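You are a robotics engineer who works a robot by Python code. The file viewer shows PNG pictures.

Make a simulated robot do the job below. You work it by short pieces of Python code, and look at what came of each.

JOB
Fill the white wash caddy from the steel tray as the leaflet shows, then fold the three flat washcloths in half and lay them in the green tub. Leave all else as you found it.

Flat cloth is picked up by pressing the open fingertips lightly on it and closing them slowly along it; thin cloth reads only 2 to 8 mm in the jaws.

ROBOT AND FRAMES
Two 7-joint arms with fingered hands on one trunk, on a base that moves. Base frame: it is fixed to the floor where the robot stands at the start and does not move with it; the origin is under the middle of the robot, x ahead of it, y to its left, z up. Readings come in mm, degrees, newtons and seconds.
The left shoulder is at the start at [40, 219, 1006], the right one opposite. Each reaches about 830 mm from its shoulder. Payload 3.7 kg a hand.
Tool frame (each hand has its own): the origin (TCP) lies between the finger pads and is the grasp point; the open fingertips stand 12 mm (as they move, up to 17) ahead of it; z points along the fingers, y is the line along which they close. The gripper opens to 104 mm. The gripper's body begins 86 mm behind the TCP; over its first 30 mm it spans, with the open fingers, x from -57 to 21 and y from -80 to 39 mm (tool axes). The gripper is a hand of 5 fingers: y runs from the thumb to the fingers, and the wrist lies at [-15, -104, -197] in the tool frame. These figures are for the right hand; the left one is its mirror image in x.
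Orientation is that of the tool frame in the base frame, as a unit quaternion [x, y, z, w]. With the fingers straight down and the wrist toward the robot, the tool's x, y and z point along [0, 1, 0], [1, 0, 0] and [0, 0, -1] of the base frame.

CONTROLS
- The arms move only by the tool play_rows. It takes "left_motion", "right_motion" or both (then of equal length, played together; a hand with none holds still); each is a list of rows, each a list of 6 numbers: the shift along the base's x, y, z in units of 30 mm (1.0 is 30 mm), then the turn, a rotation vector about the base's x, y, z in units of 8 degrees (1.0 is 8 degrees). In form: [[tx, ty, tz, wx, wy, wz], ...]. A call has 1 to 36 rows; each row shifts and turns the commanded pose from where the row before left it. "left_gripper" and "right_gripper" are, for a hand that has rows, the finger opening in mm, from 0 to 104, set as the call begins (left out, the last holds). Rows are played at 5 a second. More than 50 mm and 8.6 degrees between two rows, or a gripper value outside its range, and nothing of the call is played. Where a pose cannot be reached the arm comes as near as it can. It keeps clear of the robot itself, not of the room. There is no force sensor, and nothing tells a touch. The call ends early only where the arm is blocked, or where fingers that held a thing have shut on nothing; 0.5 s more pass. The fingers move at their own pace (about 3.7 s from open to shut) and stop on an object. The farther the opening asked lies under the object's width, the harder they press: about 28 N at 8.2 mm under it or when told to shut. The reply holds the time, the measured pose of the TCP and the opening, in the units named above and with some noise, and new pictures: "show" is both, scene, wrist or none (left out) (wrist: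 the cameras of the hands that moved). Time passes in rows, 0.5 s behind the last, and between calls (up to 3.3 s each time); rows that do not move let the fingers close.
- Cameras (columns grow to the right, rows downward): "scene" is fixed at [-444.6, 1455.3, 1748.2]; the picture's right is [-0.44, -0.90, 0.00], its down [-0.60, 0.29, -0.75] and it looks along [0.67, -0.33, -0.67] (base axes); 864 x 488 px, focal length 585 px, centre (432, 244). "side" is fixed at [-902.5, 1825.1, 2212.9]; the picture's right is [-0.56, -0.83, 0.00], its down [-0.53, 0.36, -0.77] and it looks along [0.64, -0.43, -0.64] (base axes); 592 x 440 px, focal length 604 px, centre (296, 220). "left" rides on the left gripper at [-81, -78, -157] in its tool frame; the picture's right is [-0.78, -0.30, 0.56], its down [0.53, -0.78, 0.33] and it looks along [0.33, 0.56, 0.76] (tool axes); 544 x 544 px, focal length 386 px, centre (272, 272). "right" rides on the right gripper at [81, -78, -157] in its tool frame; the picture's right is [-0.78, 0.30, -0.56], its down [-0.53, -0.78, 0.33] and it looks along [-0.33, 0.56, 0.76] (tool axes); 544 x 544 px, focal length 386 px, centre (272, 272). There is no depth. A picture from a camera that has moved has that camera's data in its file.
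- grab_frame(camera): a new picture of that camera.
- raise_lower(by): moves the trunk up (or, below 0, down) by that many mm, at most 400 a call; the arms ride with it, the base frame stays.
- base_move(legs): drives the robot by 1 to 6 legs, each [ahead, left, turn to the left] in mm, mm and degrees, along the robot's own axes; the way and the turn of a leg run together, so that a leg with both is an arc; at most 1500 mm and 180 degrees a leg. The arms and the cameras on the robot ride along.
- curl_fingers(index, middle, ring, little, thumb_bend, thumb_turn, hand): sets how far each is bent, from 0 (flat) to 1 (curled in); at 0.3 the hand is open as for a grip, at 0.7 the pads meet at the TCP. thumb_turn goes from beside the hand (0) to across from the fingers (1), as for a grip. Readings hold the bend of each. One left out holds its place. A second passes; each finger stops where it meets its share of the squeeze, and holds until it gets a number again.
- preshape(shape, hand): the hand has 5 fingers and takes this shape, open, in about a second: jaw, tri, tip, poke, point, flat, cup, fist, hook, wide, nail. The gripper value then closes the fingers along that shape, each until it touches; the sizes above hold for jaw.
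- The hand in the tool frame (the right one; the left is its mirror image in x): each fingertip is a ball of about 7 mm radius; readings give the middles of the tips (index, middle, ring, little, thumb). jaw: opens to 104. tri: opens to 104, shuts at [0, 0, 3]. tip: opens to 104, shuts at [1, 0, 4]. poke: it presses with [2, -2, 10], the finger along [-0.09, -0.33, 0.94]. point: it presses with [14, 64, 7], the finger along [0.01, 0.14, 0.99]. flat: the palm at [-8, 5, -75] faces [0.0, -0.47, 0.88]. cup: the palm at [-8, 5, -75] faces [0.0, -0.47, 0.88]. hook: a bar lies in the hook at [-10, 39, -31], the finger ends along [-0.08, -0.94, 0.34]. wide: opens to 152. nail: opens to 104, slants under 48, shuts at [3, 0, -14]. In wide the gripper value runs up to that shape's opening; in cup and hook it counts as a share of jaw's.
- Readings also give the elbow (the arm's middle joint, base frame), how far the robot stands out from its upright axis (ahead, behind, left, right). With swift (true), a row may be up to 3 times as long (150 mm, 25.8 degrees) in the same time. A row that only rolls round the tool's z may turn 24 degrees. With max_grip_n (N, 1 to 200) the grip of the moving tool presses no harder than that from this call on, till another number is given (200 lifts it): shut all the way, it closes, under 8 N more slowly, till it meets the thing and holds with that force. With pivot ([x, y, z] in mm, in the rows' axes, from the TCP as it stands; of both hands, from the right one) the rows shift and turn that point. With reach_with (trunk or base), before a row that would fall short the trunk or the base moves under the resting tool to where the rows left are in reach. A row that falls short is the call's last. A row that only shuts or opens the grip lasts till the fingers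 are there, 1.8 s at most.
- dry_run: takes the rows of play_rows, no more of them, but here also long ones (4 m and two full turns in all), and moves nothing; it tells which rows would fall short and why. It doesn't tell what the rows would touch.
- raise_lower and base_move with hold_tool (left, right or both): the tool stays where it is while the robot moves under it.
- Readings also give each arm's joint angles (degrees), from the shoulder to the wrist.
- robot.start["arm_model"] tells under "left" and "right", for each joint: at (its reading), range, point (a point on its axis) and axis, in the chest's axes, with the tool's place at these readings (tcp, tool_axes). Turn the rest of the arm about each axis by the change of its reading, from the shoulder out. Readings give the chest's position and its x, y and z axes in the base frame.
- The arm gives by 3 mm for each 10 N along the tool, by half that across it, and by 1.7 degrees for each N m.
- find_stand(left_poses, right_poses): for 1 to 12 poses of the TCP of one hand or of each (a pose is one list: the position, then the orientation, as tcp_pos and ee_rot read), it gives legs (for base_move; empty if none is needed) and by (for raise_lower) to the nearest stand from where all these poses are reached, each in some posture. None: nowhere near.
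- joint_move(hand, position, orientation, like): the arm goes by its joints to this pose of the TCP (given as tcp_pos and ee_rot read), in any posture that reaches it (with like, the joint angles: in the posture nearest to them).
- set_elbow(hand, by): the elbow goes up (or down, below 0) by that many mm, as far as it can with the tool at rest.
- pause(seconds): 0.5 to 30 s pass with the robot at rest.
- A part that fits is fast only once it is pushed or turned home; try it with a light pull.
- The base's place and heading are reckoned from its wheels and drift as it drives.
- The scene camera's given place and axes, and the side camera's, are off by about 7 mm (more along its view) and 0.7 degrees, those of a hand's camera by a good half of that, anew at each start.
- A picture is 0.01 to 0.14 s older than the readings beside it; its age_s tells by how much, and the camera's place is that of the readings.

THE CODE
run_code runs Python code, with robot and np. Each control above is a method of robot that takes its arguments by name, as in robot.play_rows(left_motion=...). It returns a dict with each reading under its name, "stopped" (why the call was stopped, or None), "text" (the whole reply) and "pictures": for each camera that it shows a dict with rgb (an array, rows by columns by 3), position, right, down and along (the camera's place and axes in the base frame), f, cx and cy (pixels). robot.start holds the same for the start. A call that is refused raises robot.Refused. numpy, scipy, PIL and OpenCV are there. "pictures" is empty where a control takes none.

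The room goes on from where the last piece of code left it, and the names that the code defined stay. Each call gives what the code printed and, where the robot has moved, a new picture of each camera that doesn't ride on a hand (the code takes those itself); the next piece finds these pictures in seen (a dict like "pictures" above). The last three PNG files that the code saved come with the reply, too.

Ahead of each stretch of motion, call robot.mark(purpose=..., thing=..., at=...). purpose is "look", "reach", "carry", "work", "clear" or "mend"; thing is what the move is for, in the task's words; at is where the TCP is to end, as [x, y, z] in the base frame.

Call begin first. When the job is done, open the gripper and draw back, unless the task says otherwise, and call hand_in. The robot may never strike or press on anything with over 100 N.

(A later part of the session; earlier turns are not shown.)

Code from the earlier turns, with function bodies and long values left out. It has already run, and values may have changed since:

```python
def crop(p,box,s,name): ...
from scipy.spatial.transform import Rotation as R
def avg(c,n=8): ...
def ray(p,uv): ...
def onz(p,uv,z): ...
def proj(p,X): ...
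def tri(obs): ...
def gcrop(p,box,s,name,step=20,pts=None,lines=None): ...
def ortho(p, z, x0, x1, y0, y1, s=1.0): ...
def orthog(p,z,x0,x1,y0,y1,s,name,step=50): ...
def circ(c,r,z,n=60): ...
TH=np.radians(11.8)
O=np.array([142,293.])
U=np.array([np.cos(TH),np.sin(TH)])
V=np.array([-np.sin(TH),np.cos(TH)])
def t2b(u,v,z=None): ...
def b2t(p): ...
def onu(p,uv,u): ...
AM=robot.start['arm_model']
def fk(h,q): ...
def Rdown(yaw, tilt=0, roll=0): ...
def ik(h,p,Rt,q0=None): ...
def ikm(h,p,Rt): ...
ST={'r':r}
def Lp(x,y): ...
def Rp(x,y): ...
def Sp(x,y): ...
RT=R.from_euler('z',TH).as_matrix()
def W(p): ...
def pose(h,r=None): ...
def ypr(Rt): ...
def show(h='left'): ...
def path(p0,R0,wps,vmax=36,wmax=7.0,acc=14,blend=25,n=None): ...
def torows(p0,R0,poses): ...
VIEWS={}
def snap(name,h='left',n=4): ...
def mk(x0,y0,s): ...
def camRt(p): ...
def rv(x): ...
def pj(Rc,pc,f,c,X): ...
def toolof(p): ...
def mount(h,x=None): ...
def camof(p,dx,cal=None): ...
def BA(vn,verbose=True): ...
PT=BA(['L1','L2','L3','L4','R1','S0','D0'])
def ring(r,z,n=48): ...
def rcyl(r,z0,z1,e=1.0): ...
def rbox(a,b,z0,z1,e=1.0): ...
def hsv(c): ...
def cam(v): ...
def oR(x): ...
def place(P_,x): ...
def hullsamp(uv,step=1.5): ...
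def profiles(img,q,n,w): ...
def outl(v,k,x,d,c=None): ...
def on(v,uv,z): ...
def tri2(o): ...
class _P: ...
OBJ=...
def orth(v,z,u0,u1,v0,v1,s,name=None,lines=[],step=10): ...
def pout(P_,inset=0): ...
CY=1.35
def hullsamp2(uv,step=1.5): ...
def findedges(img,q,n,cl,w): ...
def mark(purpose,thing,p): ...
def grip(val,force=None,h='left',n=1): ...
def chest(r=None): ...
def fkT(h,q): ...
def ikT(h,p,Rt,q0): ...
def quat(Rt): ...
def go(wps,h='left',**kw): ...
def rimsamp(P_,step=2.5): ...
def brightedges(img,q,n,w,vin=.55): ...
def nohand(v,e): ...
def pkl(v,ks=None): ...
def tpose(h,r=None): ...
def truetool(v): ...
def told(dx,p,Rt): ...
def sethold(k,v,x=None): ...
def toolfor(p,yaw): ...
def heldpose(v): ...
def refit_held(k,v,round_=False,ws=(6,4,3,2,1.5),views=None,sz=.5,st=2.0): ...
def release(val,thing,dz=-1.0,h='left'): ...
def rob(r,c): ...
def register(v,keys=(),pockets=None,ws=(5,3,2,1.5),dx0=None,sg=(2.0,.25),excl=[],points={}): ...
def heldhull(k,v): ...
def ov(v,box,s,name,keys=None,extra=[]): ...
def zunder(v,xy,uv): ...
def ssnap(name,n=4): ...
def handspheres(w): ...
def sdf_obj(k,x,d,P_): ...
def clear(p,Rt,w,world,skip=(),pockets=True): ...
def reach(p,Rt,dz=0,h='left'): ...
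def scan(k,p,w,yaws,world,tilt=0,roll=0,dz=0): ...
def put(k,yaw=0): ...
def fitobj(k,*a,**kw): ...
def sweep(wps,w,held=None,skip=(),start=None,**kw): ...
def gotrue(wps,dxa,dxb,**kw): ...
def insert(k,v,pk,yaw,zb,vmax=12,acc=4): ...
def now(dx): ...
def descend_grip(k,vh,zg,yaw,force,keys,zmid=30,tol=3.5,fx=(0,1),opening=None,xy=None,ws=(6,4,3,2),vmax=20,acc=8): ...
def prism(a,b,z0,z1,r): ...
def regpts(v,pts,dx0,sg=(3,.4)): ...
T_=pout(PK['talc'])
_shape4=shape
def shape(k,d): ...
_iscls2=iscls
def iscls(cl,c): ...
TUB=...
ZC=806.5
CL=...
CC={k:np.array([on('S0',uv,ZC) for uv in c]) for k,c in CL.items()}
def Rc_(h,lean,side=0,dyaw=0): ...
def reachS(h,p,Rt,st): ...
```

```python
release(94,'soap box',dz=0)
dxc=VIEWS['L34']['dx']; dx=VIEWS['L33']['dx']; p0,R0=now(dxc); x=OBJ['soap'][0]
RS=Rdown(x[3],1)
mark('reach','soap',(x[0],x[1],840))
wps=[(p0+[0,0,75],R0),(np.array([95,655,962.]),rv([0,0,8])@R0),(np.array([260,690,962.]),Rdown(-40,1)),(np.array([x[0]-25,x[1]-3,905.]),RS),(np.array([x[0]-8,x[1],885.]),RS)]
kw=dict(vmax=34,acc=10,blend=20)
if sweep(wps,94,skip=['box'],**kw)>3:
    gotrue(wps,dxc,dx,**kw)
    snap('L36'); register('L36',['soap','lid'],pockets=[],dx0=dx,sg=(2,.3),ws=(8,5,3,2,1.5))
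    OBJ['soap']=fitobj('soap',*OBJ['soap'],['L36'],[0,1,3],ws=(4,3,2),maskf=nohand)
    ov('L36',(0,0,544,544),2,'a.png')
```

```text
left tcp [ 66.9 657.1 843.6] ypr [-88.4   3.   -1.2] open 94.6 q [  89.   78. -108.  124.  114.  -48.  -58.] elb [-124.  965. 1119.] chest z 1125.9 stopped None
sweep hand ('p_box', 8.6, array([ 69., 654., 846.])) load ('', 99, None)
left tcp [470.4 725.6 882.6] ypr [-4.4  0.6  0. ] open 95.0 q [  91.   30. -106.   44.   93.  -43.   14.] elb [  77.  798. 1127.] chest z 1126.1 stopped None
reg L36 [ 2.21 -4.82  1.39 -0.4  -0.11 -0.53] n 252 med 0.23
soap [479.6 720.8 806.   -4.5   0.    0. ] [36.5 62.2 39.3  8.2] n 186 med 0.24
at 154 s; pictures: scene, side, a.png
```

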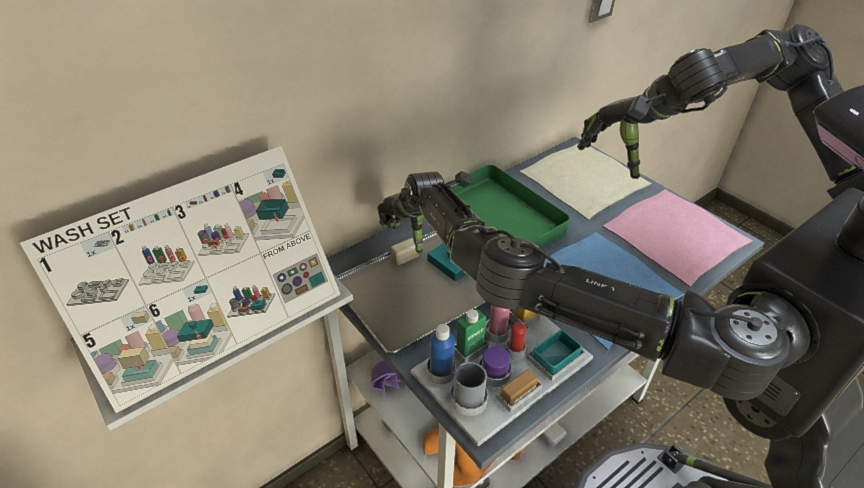

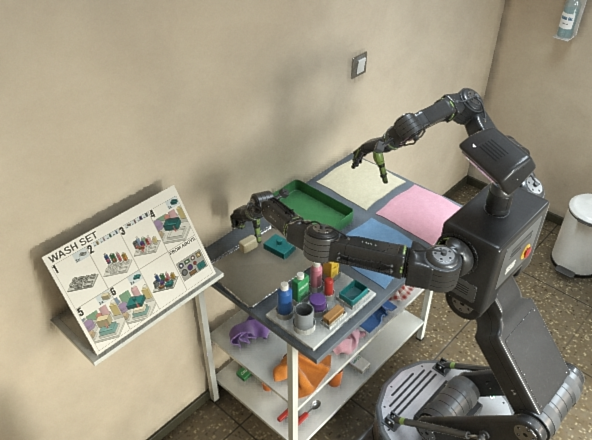

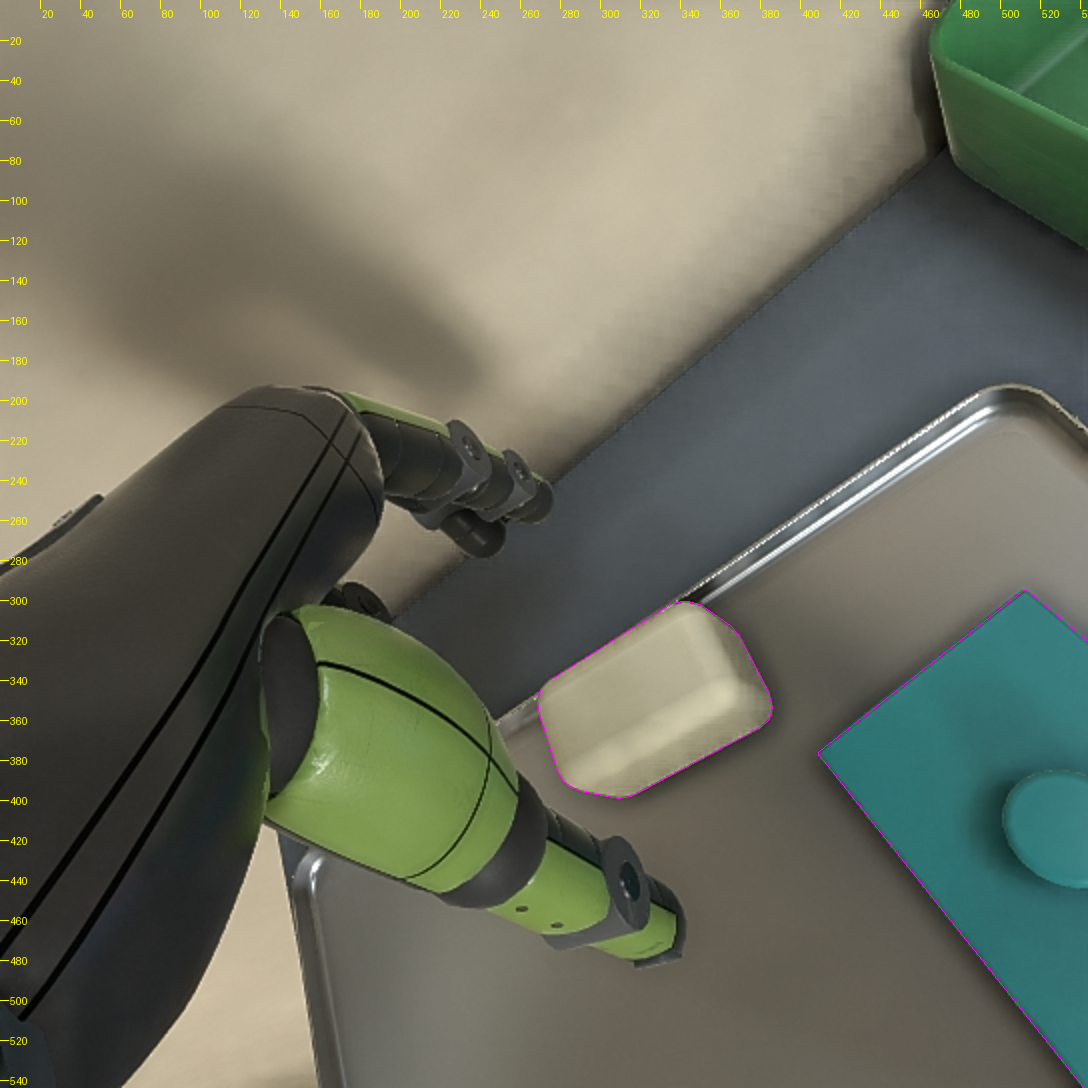

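```python
RS=Rdown(-4.7,1)
v=descend_grip('soap','L36',840,RS,9,['soap','lid'],zmid=24,fx=(0,1,3),ws=(4,3,2),opening=54,vmax=12,acc=5)
ov(v,(180,200,544,544),3,'a.png')
print('bin',on('D0',(578,272),0).round(0))
```

```text
left tcp [477.2 726.1 838.6] ypr [-4.4  0.9  0.6] open 53.9 q [  85.   26. -104.   38.   93.  -40.   10.] elb [  83.  780. 1098.] chest z 1126.1 stopped None
reg L36a [ 2.5  -5.44  1.93 -0.39 -0.12 -0.61] n 245 med 0.24
soap [479.7 720.9 806.   -4.9   0.    0. ] [36.5 62.2 39.3  8.2] n 185 med 0.21
in tool [ 0.5 -0.1 -0. ]
left tcp [477.  726.2 838.5] ypr [-4.4  0.9  0.6] open 30.8 q [  85.   26. -104.   38.   93.  -40.   10.] elb [  83.  780. 1098.] chest z 1126.1 stopped None
[[-8.6, 20.8, 4.4], [8.7, 21.5, 4.5], [25.2, -7.7, -60.8], [36.0, -7.2, -66.0], [0.2, -25.2, 3.1]]
soap [478.  721.  806.   -4.3   0.    0. ] [36.5 62.2 39.3  8.2] n 97 med 0.11
hold [ 0.1 -2.2 34.2]
bin [-196. -910.    0.]
at 158 s; pictures: scene, side, a.png
```

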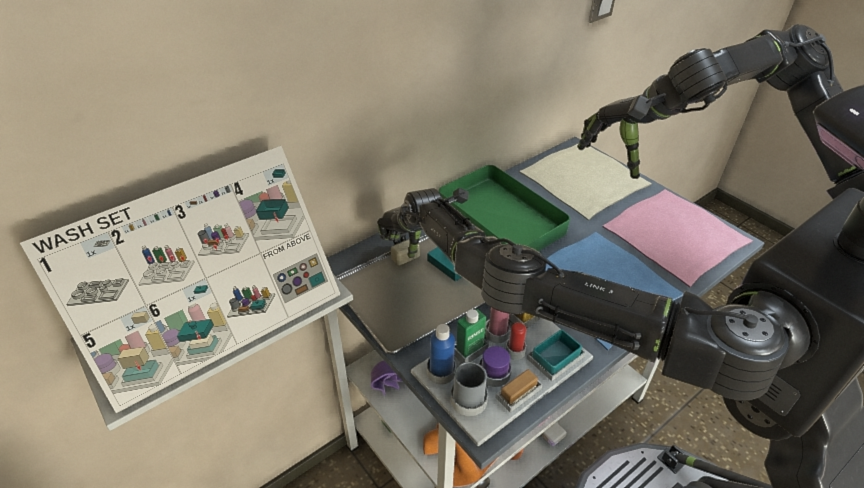

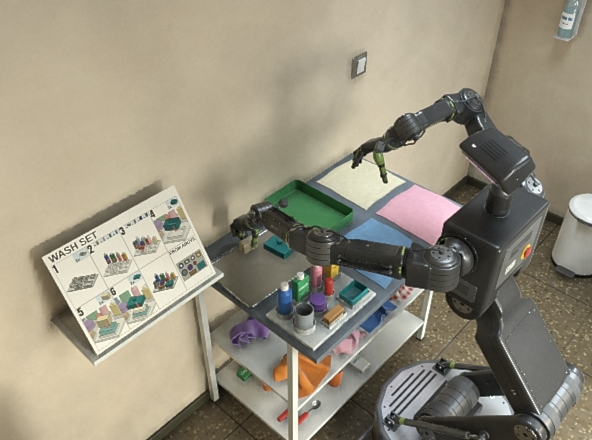

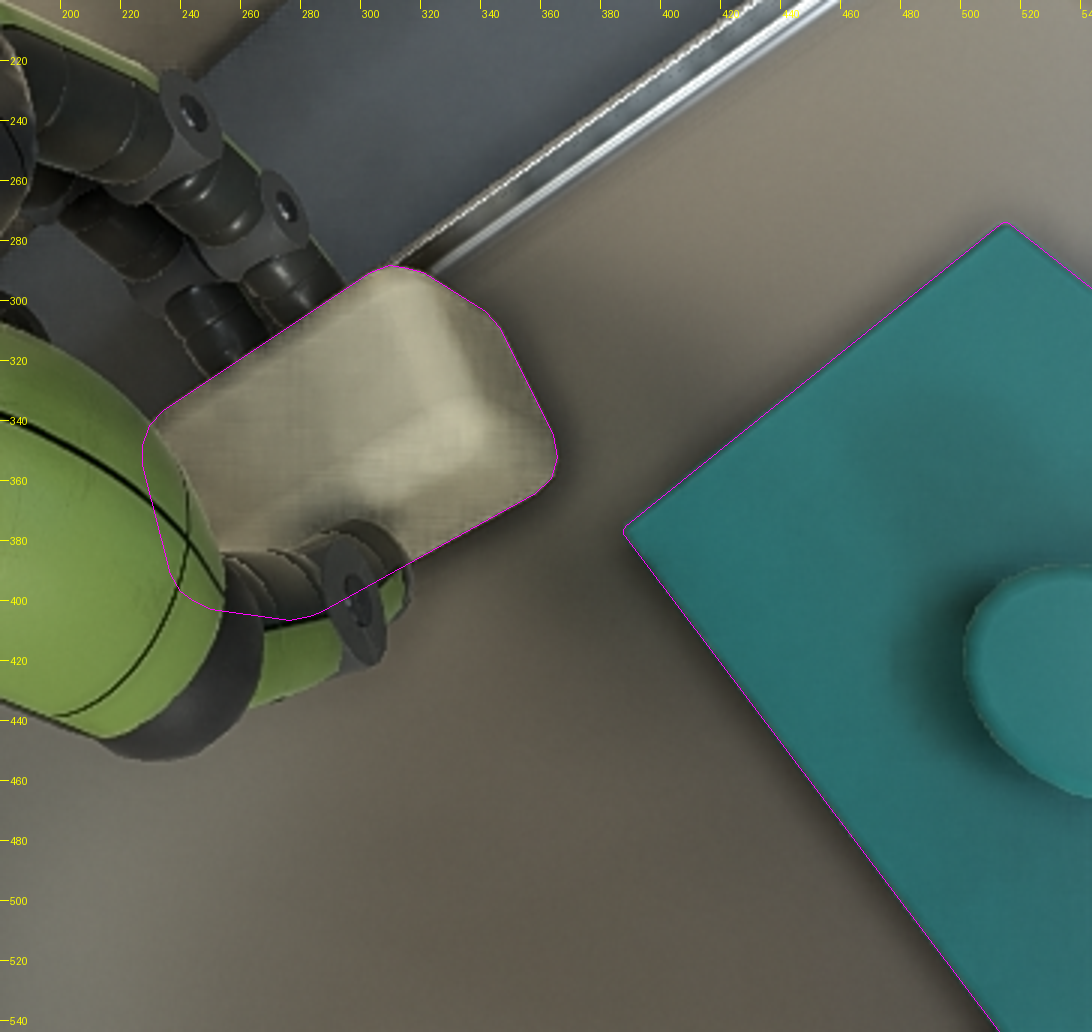

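```python
_camRt=camRt
def camRt(p):
    if 'cT' not in p: p['cT']=_camRt(p)
    return p['cT']
for p in VIEWS.values(): camRt(p)
def drive(ub,vb,hd,hold=None):
    x,y,h0=ST['r']['robot x, y, heading']; D=t2b(ub,vb)-[x,y]; dh=np.degrees(TH)+hd-h0; a=np.radians(h0+dh/2)
    leg=np.array([[np.cos(a),np.sin(a)],[-np.sin(a),np.cos(a)]])@D/np.sinc(dh/360)
    kw={'hold_tool':hold} if hold else {}
    r=robot.base_move(legs=[[float(leg[0]),float(leg[1]),float(dh)]],**kw); ST['r']=r
    print('leg',leg.round(0),round(dh,1),'now',b2t(r['robot x, y, heading'][:2]).round(1),round(r['robot x, y, heading'][2]-np.degrees(TH),1),r['stopped'],r['time_s']); show(); show('right'); return r
ST['true']=truetool('L36b'); p0,R0=ST['true']; dx=VIEWS['L36b']['dx']
tp,tR=toolfor((69.3,652.8,865),CY)
wps=[(p0+[-6,0,55],R0),(np.array([250,660,975.]),tR)]
kw=dict(vmax=34,acc=8,blend=25)
if sweep(wps,31,'soap',**kw)>3:
    mark('carry','soap',tp-[0,0,40]); gotrue(wps,dx,dx,**kw)
    drive(-190,135,13,hold='left')
    snap('L37'); VIEWS['L37']['dx']=dx.copy(); OBJ['soap']=(heldpose('L37'),OBJ['soap'][1])
    ov('L37',(0,0,544,544),2,'a.png',extra=pkl('L37'))
```

```text
sweep hand ('lid', 32.0, array([479., 721., 842.])) load ('lid', 20.4, array([477., 721., 863.]))
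left tcp [247.3 664.7 973.7] ypr [1.3 0.8 0.6] open 29.0 q [ 116.   56. -113.  118.   67.  -66.   69.] elb [ -32.  911. 1205.] chest z 1125.8 stopped None
leg [  28. -309.] 12.9 now [-187.9  134.2] 12.7 None 168.6
left tcp [249.7 660.3 973.2] ypr [1.1 0.8 0.5] open 28.6 q [ 115.   72. -113.   90.   93.  -52.    6.] elb [-152.  669. 1168.] chest z 1125.4 stopped None
right tcp [ 218.5  253.4 1137.1] ypr [12.9 -0.2  0. ] open 103.6 q [121.  14. -83. 102. -94.  96. -94.] elb [ 171.  -73. 1290.] chest z 1125.4 stopped None
at 169 s; pictures: scene, side, a.png
```

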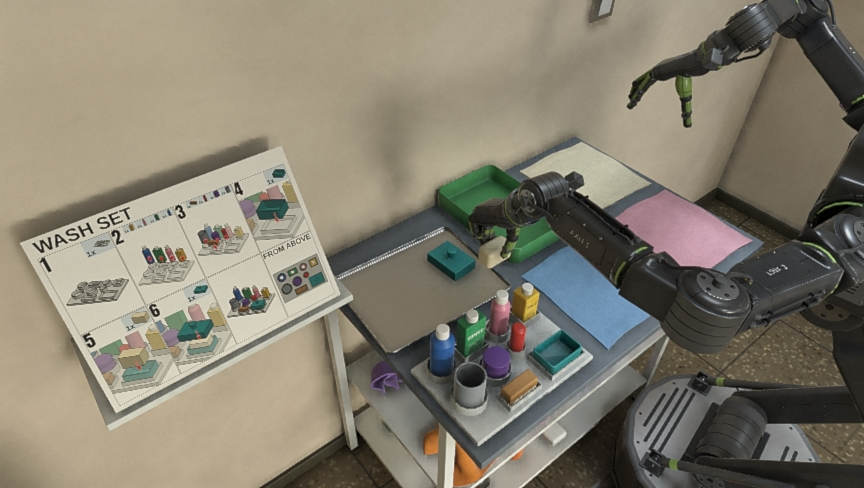

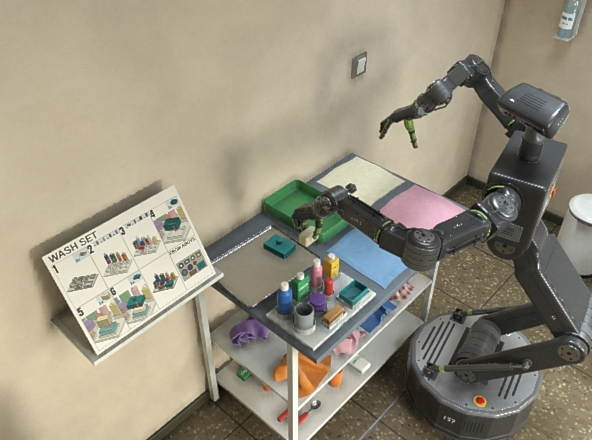

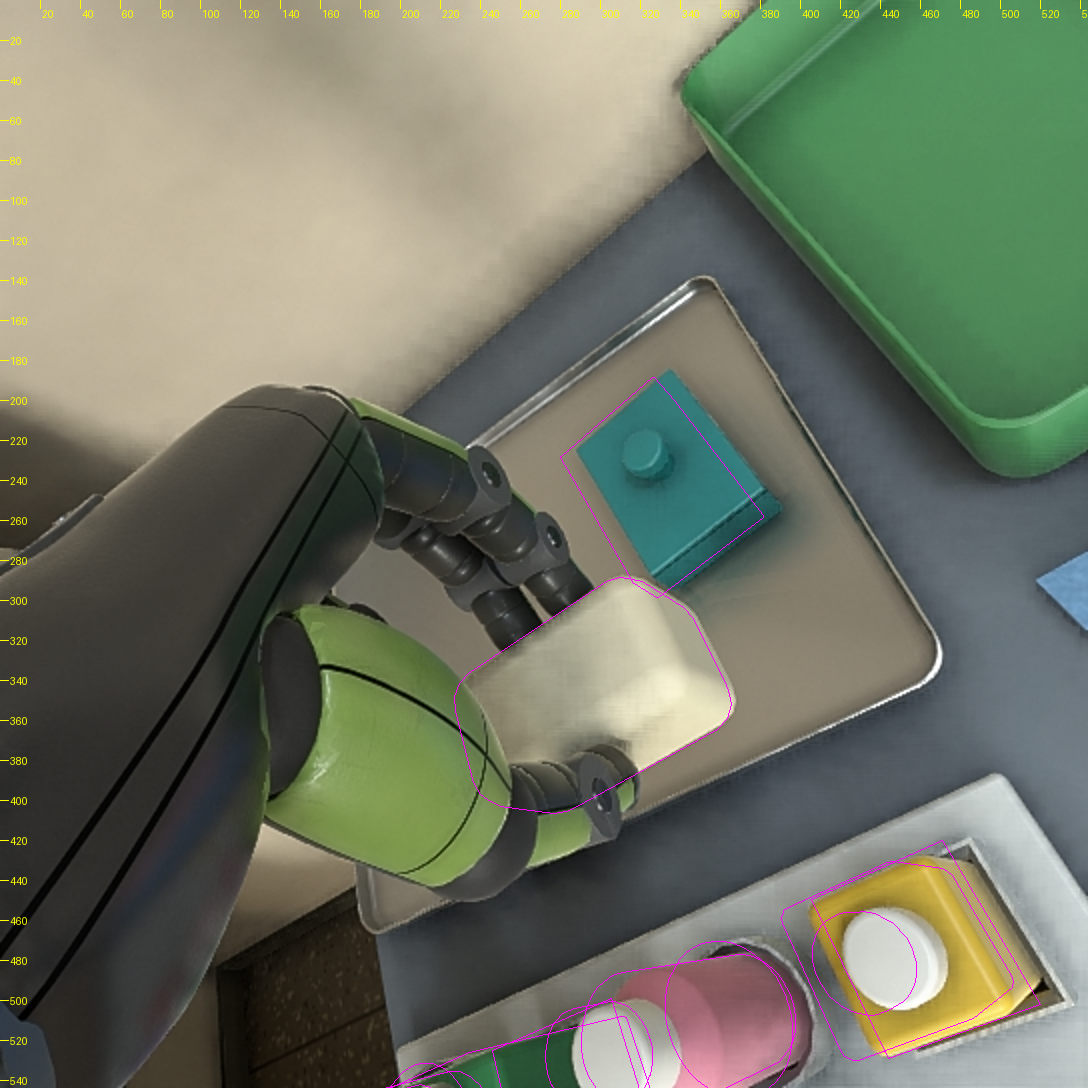

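```python
ex=heldhull('soap','L37')
d=regpts('L37',[(PT['lid1'],(334.5,184.5)),(PT['lid2'],(288,225.5)),(PT['lid4'],(382,244)),(T_[1],(486,419.5)),(PT['bl4'],(518,291))],dx,sg=(10,.6))
d=register('L37',['lid','talc','pink'],pockets=['talc'],dx0=d,excl=ex,sg=(2,.3),ws=(3,2,1.5))
def reframe(v,keep):
    """shift the table frame so that view v has the offset keep (x, y and yaw)"""
    global O,TH,U,V,RT
    p=VIEWS[v]; d=p['dx']; pt,Rt=toolof(p); Bp=W(pt); yaw=np.radians(d[5]-keep[5]); newp=pt+np.r_[d[:2]-keep[:2],0]
    TH=TH-yaw; U=np.array([np.cos(TH),np.sin(TH)]);V=np.array([-np.sin(TH),np.cos(TH)]); RT=R.from_euler('z',TH).as_matrix()
    O=Bp[:2]-U*newp[0]-V*newp[1]
    for q in VIEWS.values():
        if q.get('r') is ST['r'] and q is not p: q['r']=dict(ST['r'])
    del p['cT']; camRt(p); p['dx']=np.array([keep[0],keep[1],d[2],d[3],d[4],keep[5]])
    print('robot in table frame',b2t(ST['r']['robot x, y, heading'][:2]).round(1),round(ST['r']['robot x, y, heading'][2]-np.degrees(TH),2))
reframe('L37',np.array([2.5,-4.5,0,0,0,-.5]))
d=register('L37',['lid','talc','pink'],pockets=['talc'],dx0=VIEWS['L37']['dx'],excl=ex,sg=(2,.3),ws=(3,2,1.5))
x=refit_held('soap','L37',sz=2,st=2,ws=(3,2,1.5))
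ov('L37',(200,150,544,544),2.5,'a.png',extra=pkl('L37'))
ST['true']=truetool('L37'); p0,R0=ST['true']
tp,tR=toolfor((69.3,652.8,860),CY)
wps=[(np.array([95,654,972.]),tR),(tp+[0,0,30],tR),(tp,tR)]
kw=dict(vmax=30,acc=8,blend=25)
if sweep(wps,30,'soap',**kw)>3:
    gotrue(wps,d,d,**kw)
    snap('L38'); register('L38',['pink','talc','red','brush','box'],pockets=['talc','red'],dx0=d,excl=ex,sg=(2,.3))
    x=refit_held('soap','L38',sz=2,st=2,ws=(3,2,1.5))
    ov('L38',(140,100,544,544),3,'b.png',extra=pkl('L38'))
```

```text
regpts [ 5.07  2.57  1.12 -0.15 -0.2  -0.56] [ 0.3  0.1 -0.1 -0.4 -0.5  0.6  0.1 -0.1  0.1 -0. ]
reg L37 [ 3.71  1.61  3.09  0.06 -0.16 -0.42] n 323 med 0.27
robot in table frame [-186.   139.7] 12.78
reg L37 [ 2.58 -4.84  3.45  0.2  -0.1  -0.51] n 323 med 0.24
soap [252.  660.5 942.3   1.7  -0.8   0.2] [36.5 62.2 39.3  8.2] n 58 med 0.02
pred [252.2 662.  942.3   1.5   0.5   0.1]
hold [-1.4 -2.4 34.2]
sweep hand ('red', 29.0, array([ 71., 653., 894.])) load ('box', 12.7, array([ 71., 653., 894.]))
left tcp [ 67.6 658.3 890.2] ypr [0.8 0.8 1.5] open 28.6 q [ 117.  109. -118.  120.   79.  -54.    1.] elb [-333.  645. 1080.] chest z 1126.9 stopped None
reg L38 [ 4.17 -3.71  4.22  0.17 -0.13 -0.32] n 186 med 0.27
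soap [ 70.5 653.7 859.6   1.9   0.    0. ] [36.5 62.2 39.3  8.2] n 69 med 0.03
pred [ 70.2 653.9 859.9   1.5   0.1   0.2]
hold [-1.6 -2.1 34.5]
at 171 s; pictures: scene, side, a.png, b.png
```

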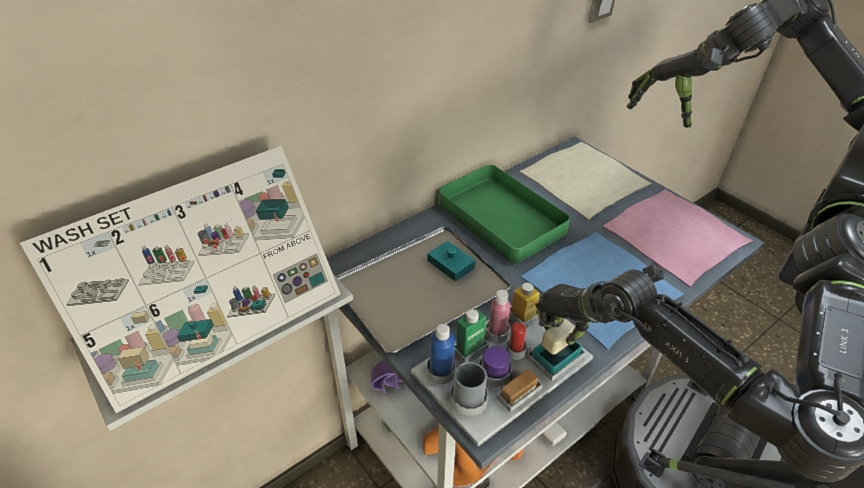

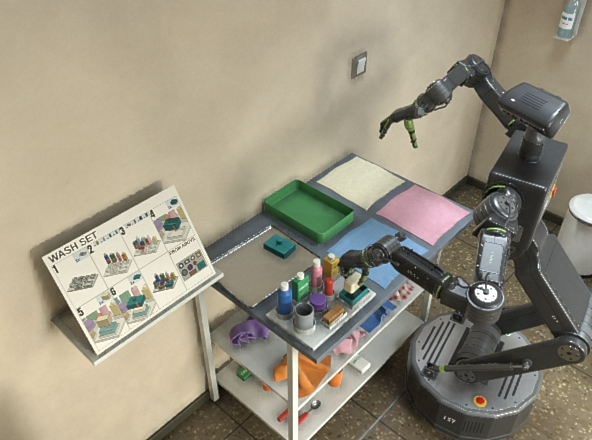

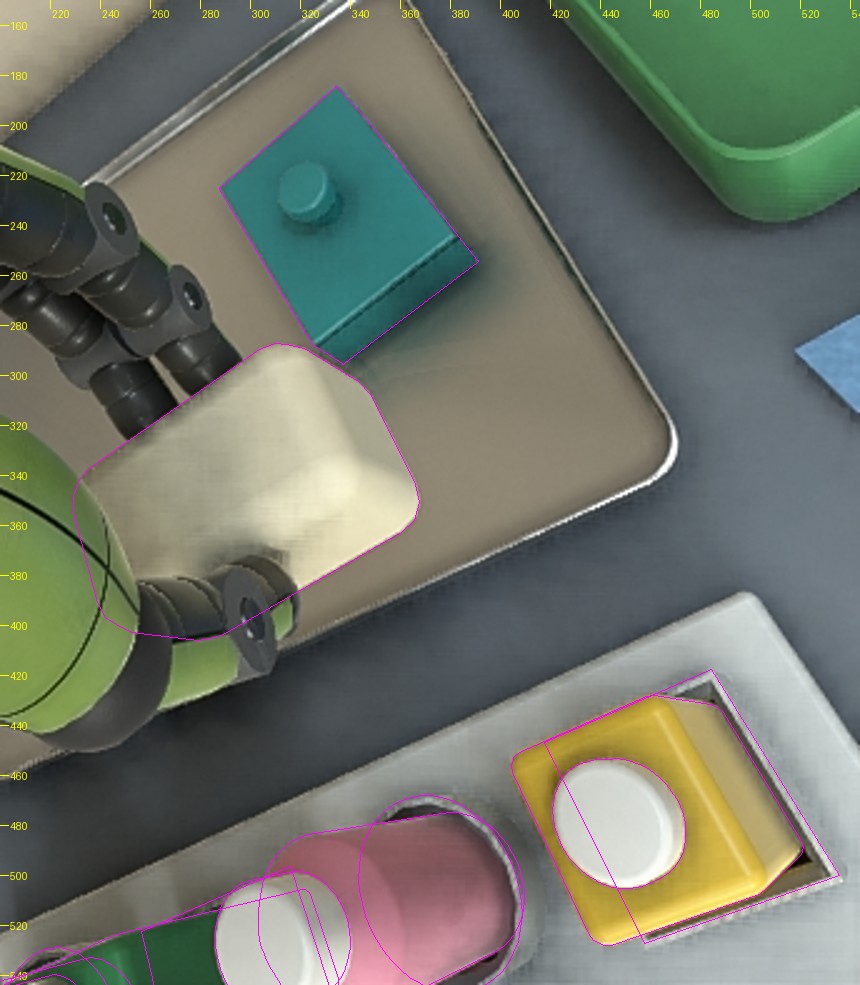

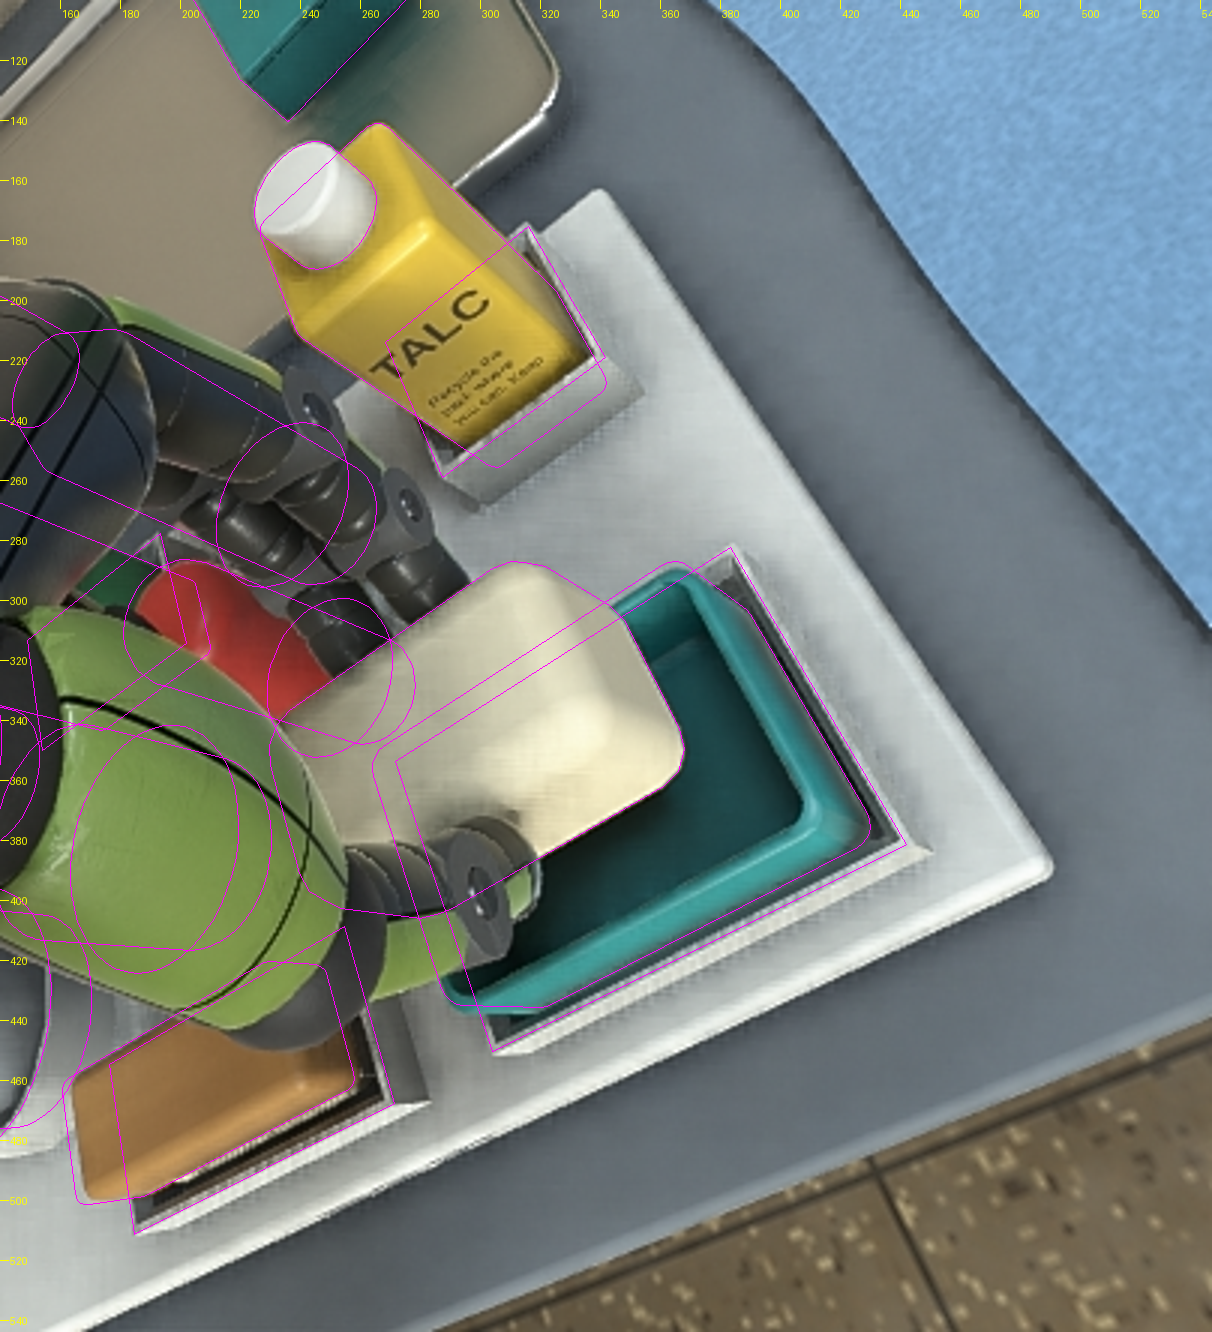

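```python
import inspect
print({k:(np.round(v[0],1),np.round(v[1],1)) for k,v in OBJ.items()})
from PIL import Image
Image.fromarray(VIEWS['L38']['rgb']).resize((1088,1088),Image.LANCZOS).save('a.png')
```

```text
{'talc': (array([179.2, 634.3, 816.5,   1.3,   0. ,   0. ]), array([37.5, 37. , 79.4, 11.1, 92.3,  3.2])), 'green': (array([178.4, 777. , 816.3,  91.4,   0. ,   0. ]), array([ 48.1,  26.6,  98. ,  10.9, 112.4,   2. ])), 'pink': (array([179.7, 704.2, 816. ,   0. ,   0. ,   0. ]), array([ 17.9,  87.6,  97.7,  11.3, 115.9])), 'blue': (array([175. , 850.6, 816. ,   0. ,   0. ,   0. ]), array([ 21.8,  97. , 107.9,  11.3, 126.9])), 'cup': (array([ 97.6, 847.4, 816. ,   0. ,   0. ,   0. ]), array([27.8, 76.2])), 'purple': (array([113. , 771.3, 816. ,   0. ,   0. ,   0. ]), array([24.9, 49.9])), 'red': (array([126.5, 706. , 816. ,   0. ,   0. ,   0. ]), array([13.7, 76.4,  8.5])), 'soap': (array([ 70.5, 653.7, 859.6,   1.9,   0. ,   0. ]), array([36.5, 62.2, 39.3,  8.2])), 'box': (array([ 69.3, 652.8, 815.8, -88.5,   0. ,   0. ]), array([81.3, 55.1, 31.5,  4.8])), 'lid': (array([399.3, 648.6, 806. ,   6.4,   0. ,   0. ]), array([90.9, 64.2, 24.3])), 'brush': (array([ 52.5, 765.4, 816. ,   1.6,   0. ,   0. ]), array([27.1, 68.6, 11.6, 33.2]))}
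at 171 s; pictures: a.png
```

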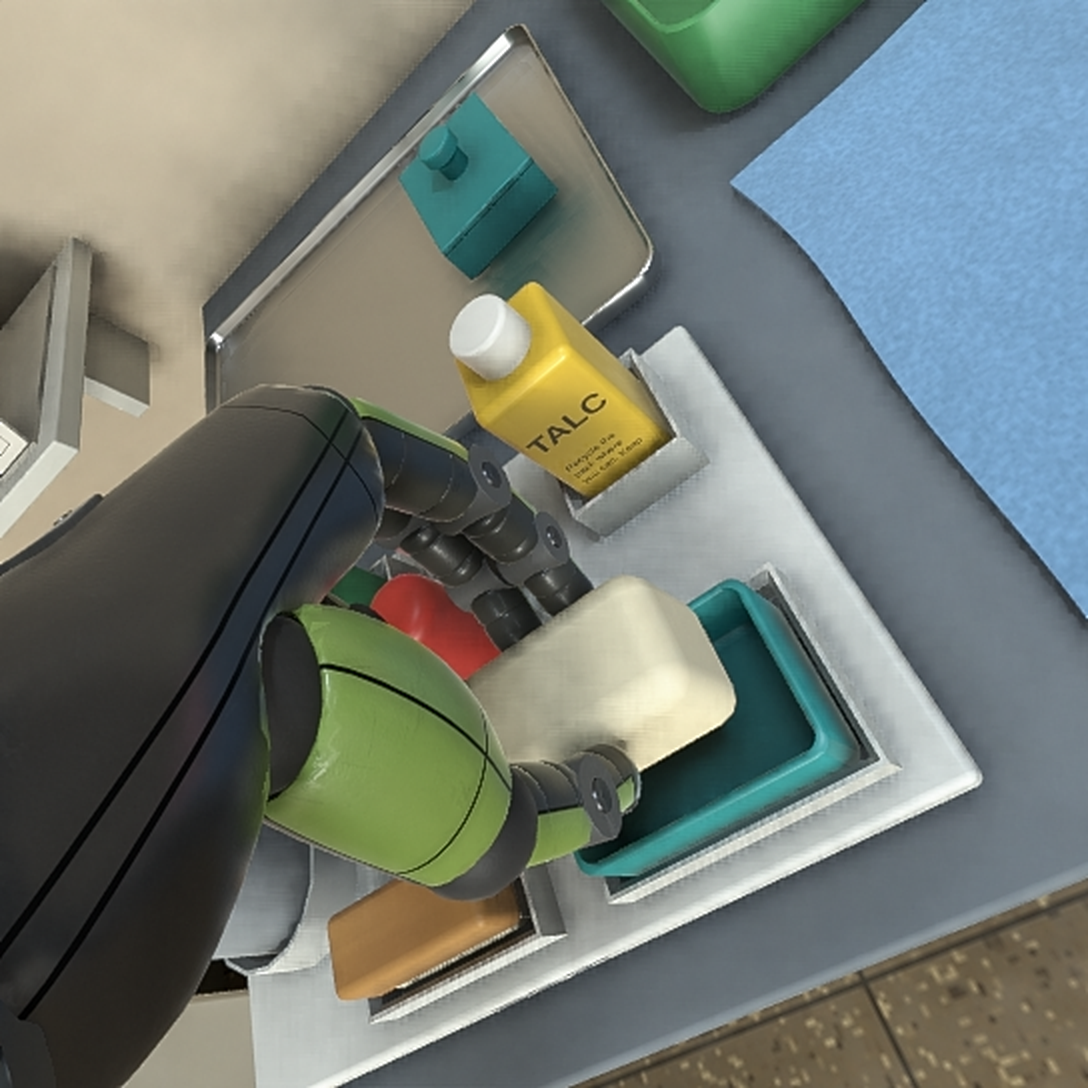

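```python
r=ST['r']; print(r['text'])
pt,Rt=truetool('L38'); print(pt,ypr(Rt), heldpose('L38'))
```

```text
time_s: 171.2
left_tcp_pos: [73.6, 945.2, 890.2]
left_ee_rot: [0.626, 0.78, 0.014, -0.006]
left_opening: 28.6
left_shape: tri
left_bend: [0.59, 0.59, 1.0, 1.0, 0.58, 1.0]
left_fingertips: [[-9.6, 22.2, 3.5], [8.2, 21.1, 3.3], [24.9, -4.1, -66.6], [36.0, -5.8, -70.0], [-1.6, -25.1, 3.1]]
left_joint angles: [116.6, 109.1, -117.7, 119.8, 79.2, -54.3, 1.1]
left_elbow: [-315.9, 851.1, 1080.1]
right_tcp_pos: [304.5, 585.6, 1137.0]
right_ee_rot: [0.54, 0.841, -0.001, -0.001]
right_opening: 103.6
right_shape: jaw
right_bend: [0.3, 0.3, 0.3, 0.3, 0.3, 0.97]
right_fingertips: [[6.1, 58.2, 2.6], [-11.4, 58.3, 4.6], [-28.3, 59.5, 0.1], [-43.4, 56.9, -18.9], [-0.6, -59.5, 2.0]]
right_joint angles: [121.0, 14.6, -83.5, 101.8, -94.5, 95.6, -93.6]
right_elbow: [323.9, 256.0, 1290.2]
left joints allow a turn about the tool's z of: [180.0, -150.0]
trunk travel left (down, up): [-363.0, 108.0]
robot x, y, heading: [-69.4, 386.0, 24.5]
stands out: [500.0, 370.0, 590.0, 330.0]
chest position: [-69.9, 388.6, 1126.9]
chest axes: [[0.9122, 0.4098, -0.0008], [-0.4098, 0.9122, -0.0022], [-0.0002, 0.0023, 1.0]]
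[ 71.97412257 654.3203388  894.1853119 ] [0.48089739 0.97787951 1.64397173] [ 70.45805602 653.69721629 859.57706697   1.86033848   0.04166573   0.04840058]
at 171 s; pictures: none, as the robot has not moved
```

```python
insert('soap','L38',[69.2,652.9,848],CY,825.5,vmax=14,acc=5)
snap('L39'); register('L39',['talc','red','brush'],dx0=VIEWS['L38']['dx'],sg=(1,.2))
print(heldpose('L39').round(1))
OBJ['soap']=(heldpose('L39'),OBJ['soap'][1])
ov('L39',(120,120,544,544),2.4,'a.png',['soap','box','talc'])
```

```text
left tcp [ 66.7 656.7 856.5] ypr [0.4 1.2 1.1] open 28.4 q [ 116.  109. -123.  119.   77.  -48.    0.] elb [-334.  644. 1078.] chest z 1125.7 stopped None
reg L39 [ 3.95 -3.3   5.1   0.42 -0.   -0.51] n 206 med 0.31
[ 69.4 652.8 826.9   1.2  -0.   -0.2]
at 173 s; pictures: scene, side, a.png
```

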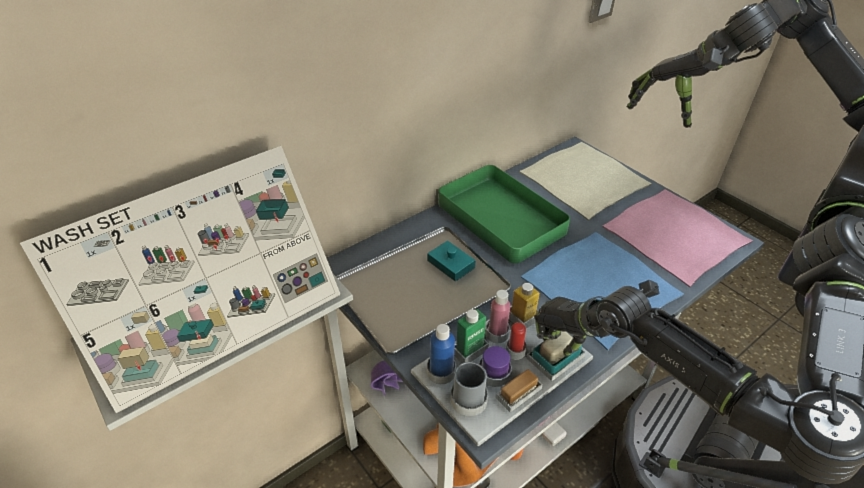

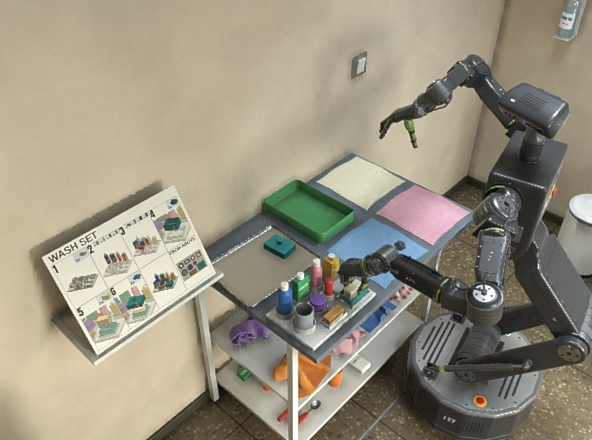

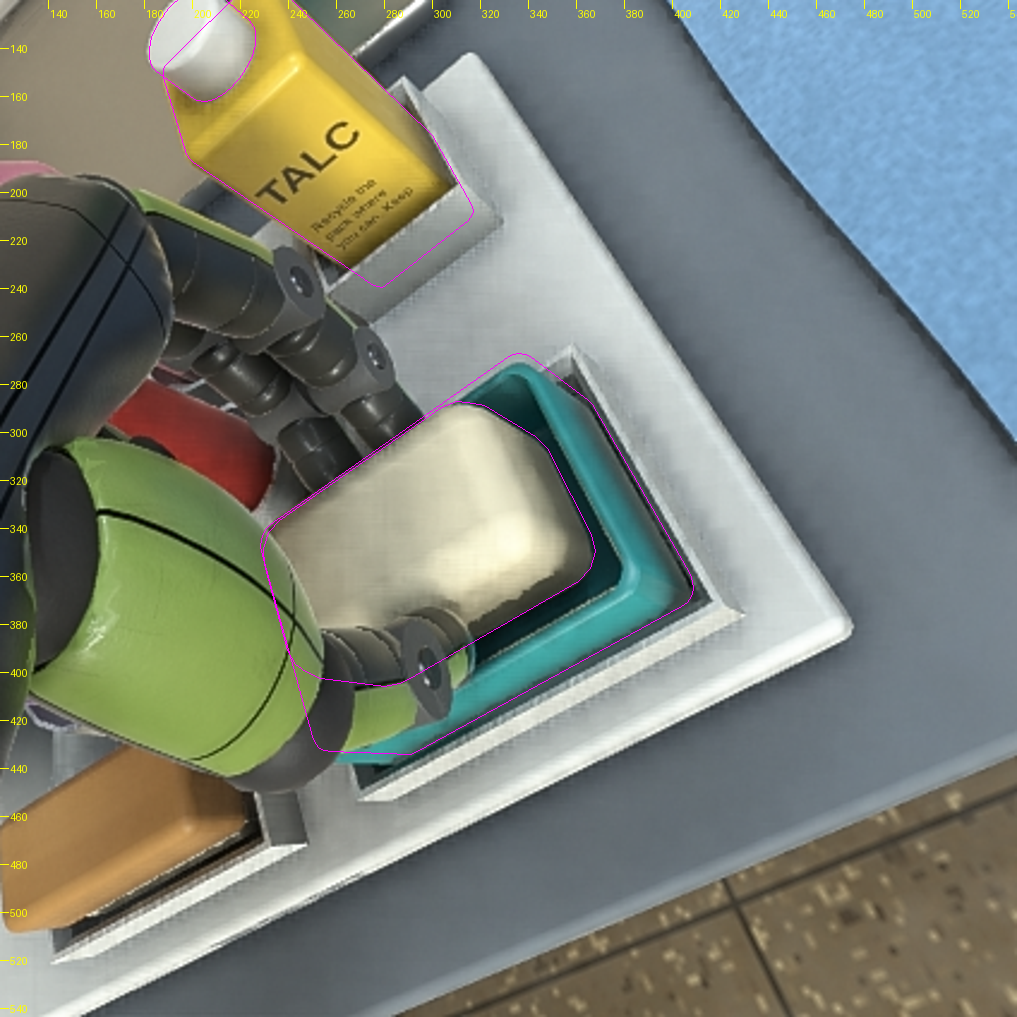

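```python
release(41,'soap',dz=-1.0)
snap('L40'); register('L40',['talc','red','brush'],dx0=VIEWS['L39']['dx'],sg=(1,.2))
x=OBJ['soap'][0].copy(); x[2]=819; x[4:]=0; OBJ['soap']=(x,OBJ['soap'][1])
ov('L40',(120,120,544,544),2.4,'a.png',['soap','box','talc']); print(ST['r']['left_fingertips'])
```

```text
left tcp [ 66.5 657.  856.1] ypr [0.4 1.2 1.3] open 34.1 q [ 115.  109. -123.  119.   77.  -48.    0.] elb [-334.  644. 1078.] chest z 1125.7 stopped None
reg L40 [ 3.8  -3.33  5.19  0.47  0.05 -0.57] n 208 med 0.25
[[-8.6, 24.8, 4.2], [9.9, 24.8, 4.6], [24.9, -4.1, -66.6], [36.0, -5.8, -70.0], [-0.8, -28.2, 2.3]]
at 173 s; pictures: scene, side, a.png
```

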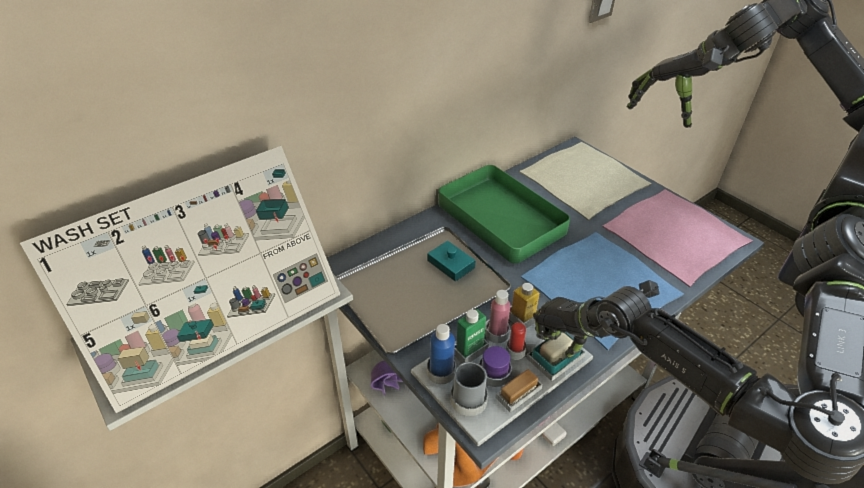

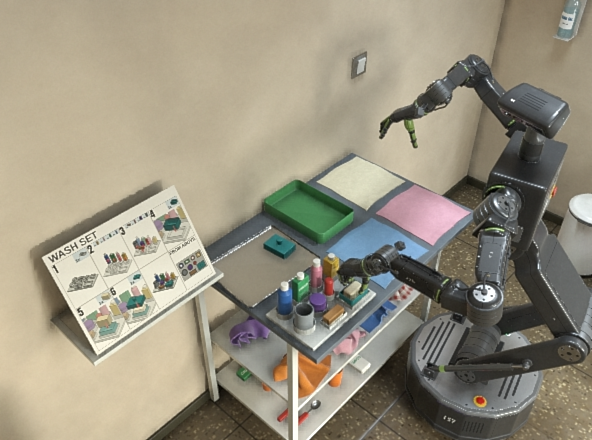

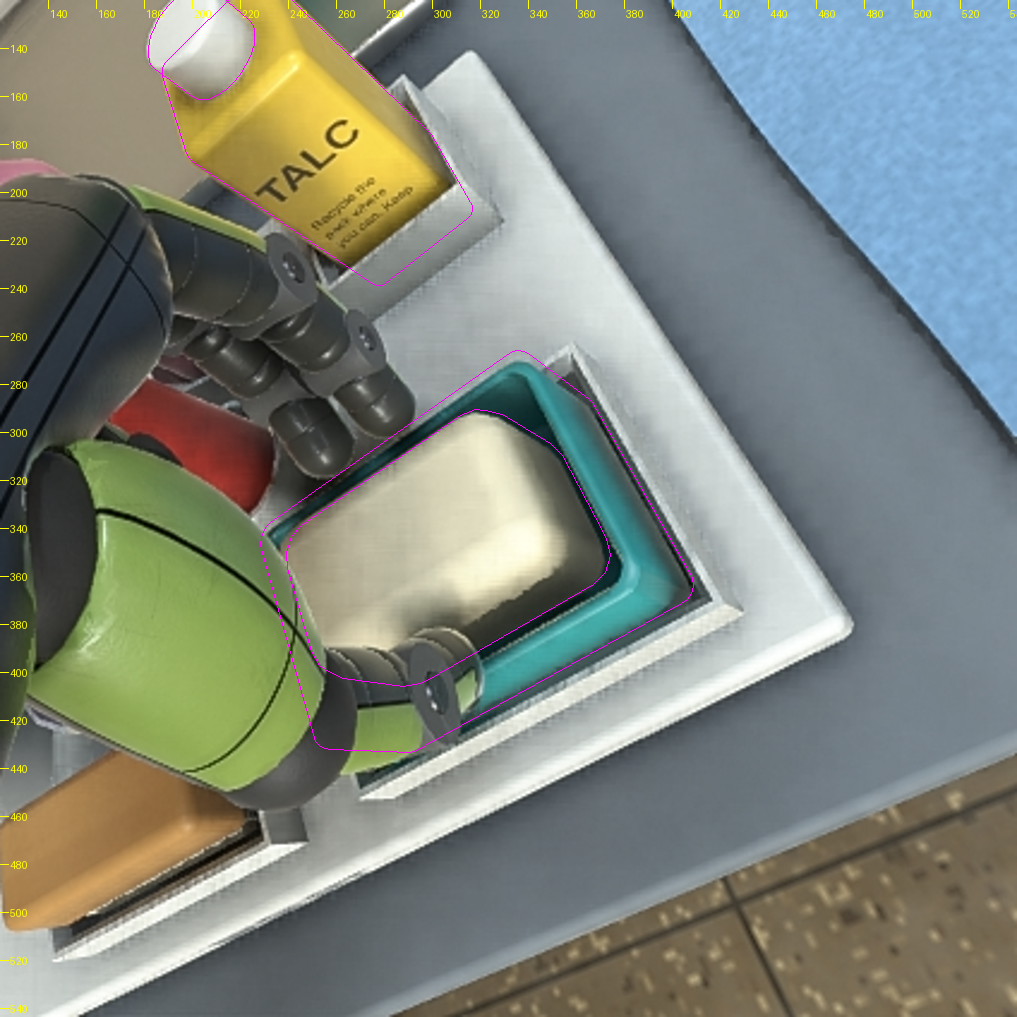

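```python
dx=VIEWS['L40']['dx']; now(dx); print(ST['true'][0])
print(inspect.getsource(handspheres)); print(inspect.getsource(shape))
for yw in (20,30,40,50):
    print(yw, reach('left',(399.3,648.6,846),Rdown(yw)) if 'reach' in globals() else '')
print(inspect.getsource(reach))
```

```text
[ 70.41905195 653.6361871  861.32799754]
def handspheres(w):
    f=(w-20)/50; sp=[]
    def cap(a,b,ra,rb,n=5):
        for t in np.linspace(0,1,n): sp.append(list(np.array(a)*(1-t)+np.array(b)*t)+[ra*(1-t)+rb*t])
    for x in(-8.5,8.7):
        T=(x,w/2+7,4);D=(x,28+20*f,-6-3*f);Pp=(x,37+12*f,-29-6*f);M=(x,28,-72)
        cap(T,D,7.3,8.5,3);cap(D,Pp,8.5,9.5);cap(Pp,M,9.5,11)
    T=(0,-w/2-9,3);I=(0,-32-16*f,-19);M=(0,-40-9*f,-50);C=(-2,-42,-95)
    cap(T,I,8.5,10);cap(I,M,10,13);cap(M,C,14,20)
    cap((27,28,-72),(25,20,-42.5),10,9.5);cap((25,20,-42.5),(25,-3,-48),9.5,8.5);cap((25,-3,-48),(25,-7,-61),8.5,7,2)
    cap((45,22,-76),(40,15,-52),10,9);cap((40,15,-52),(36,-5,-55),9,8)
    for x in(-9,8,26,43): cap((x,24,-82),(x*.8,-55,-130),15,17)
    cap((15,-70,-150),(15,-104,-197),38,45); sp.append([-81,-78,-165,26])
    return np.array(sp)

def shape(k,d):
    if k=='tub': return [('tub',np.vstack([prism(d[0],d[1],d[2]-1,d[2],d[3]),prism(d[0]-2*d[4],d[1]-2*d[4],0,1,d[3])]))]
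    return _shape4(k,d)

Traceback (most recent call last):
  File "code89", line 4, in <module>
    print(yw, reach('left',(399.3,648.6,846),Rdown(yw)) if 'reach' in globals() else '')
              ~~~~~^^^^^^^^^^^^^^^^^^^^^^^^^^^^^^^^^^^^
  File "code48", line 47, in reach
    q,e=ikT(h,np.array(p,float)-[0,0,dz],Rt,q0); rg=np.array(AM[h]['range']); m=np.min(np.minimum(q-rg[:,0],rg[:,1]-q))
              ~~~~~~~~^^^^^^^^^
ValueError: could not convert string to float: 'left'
at 173 s; pictures: none, as the robot has not moved
```

```python
for yw in (10,20,30,40,50):
    print(yw, reach((399.3,648.6,846),Rdown(yw)), reach((69.2,652.9,878),Rdown(yw-95)))
wps=[((72,653,915),None),((110,640,945),Rdown(5)),((250,640,945),Rdown(22)),((399.3,648.6,900),Rdown(35))]
sweep(wps,44,skip=['soap','box'])
gotrue(wps,dx,dx,dry=True)
ov('L38',(170,20,310,160),7,'a.png',['lid'])
```

```text
10 (array([ 67.,  38., -56.,  50.,  61., -56.,   4.]), np.float64(0.0), 48) (array([-37., 113.,   5.,  84., -27.,  73.,  62.]), np.float64(0.0), 29)
20 (array([ 68.,  38., -59.,  53.,  54., -57.,  21.]), np.float64(0.0), 51) (array([-30., 109.,   2.,  87., -30.,  69.,  73.]), np.float64(0.0), 36)
30 (array([ 69.,  38., -63.,  55.,  48., -60.,  36.]), np.float64(0.0), 53) (array([-18., 102.,  -4.,  91., -37.,  65.,  85.]), np.float64(0.0), 45)
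40 (array([ 71.,  36., -66.,  55.,  44., -64.,  49.]), np.float64(0.0), 51) (array([ -1., 101., -20.,  95., -40.,  59.,  95.]), np.float64(0.0), 46)
50 (array([ 73.,  34., -70.,  53.,  41., -69.,  60.]), np.float64(0.0), 46) (array([  4., 105., -30.,  99., -36.,  49., 100.]), np.float64(0.0), 42)
sweep hand ('red', 24.1, array([ 70., 654., 864.])) load ('', 99, None)
every row is in reach
left fingertips at the last pose, as now bent (base frame): [[421.0, 1020.0, 890.0], [409.0, 1031.0, 890.0], [375.0, 1020.0, 958.0], [364.0, 1026.0, 963.0], [376.0, 984.0, 891.0]]
at 173 s; pictures: scene, side, a.png
```

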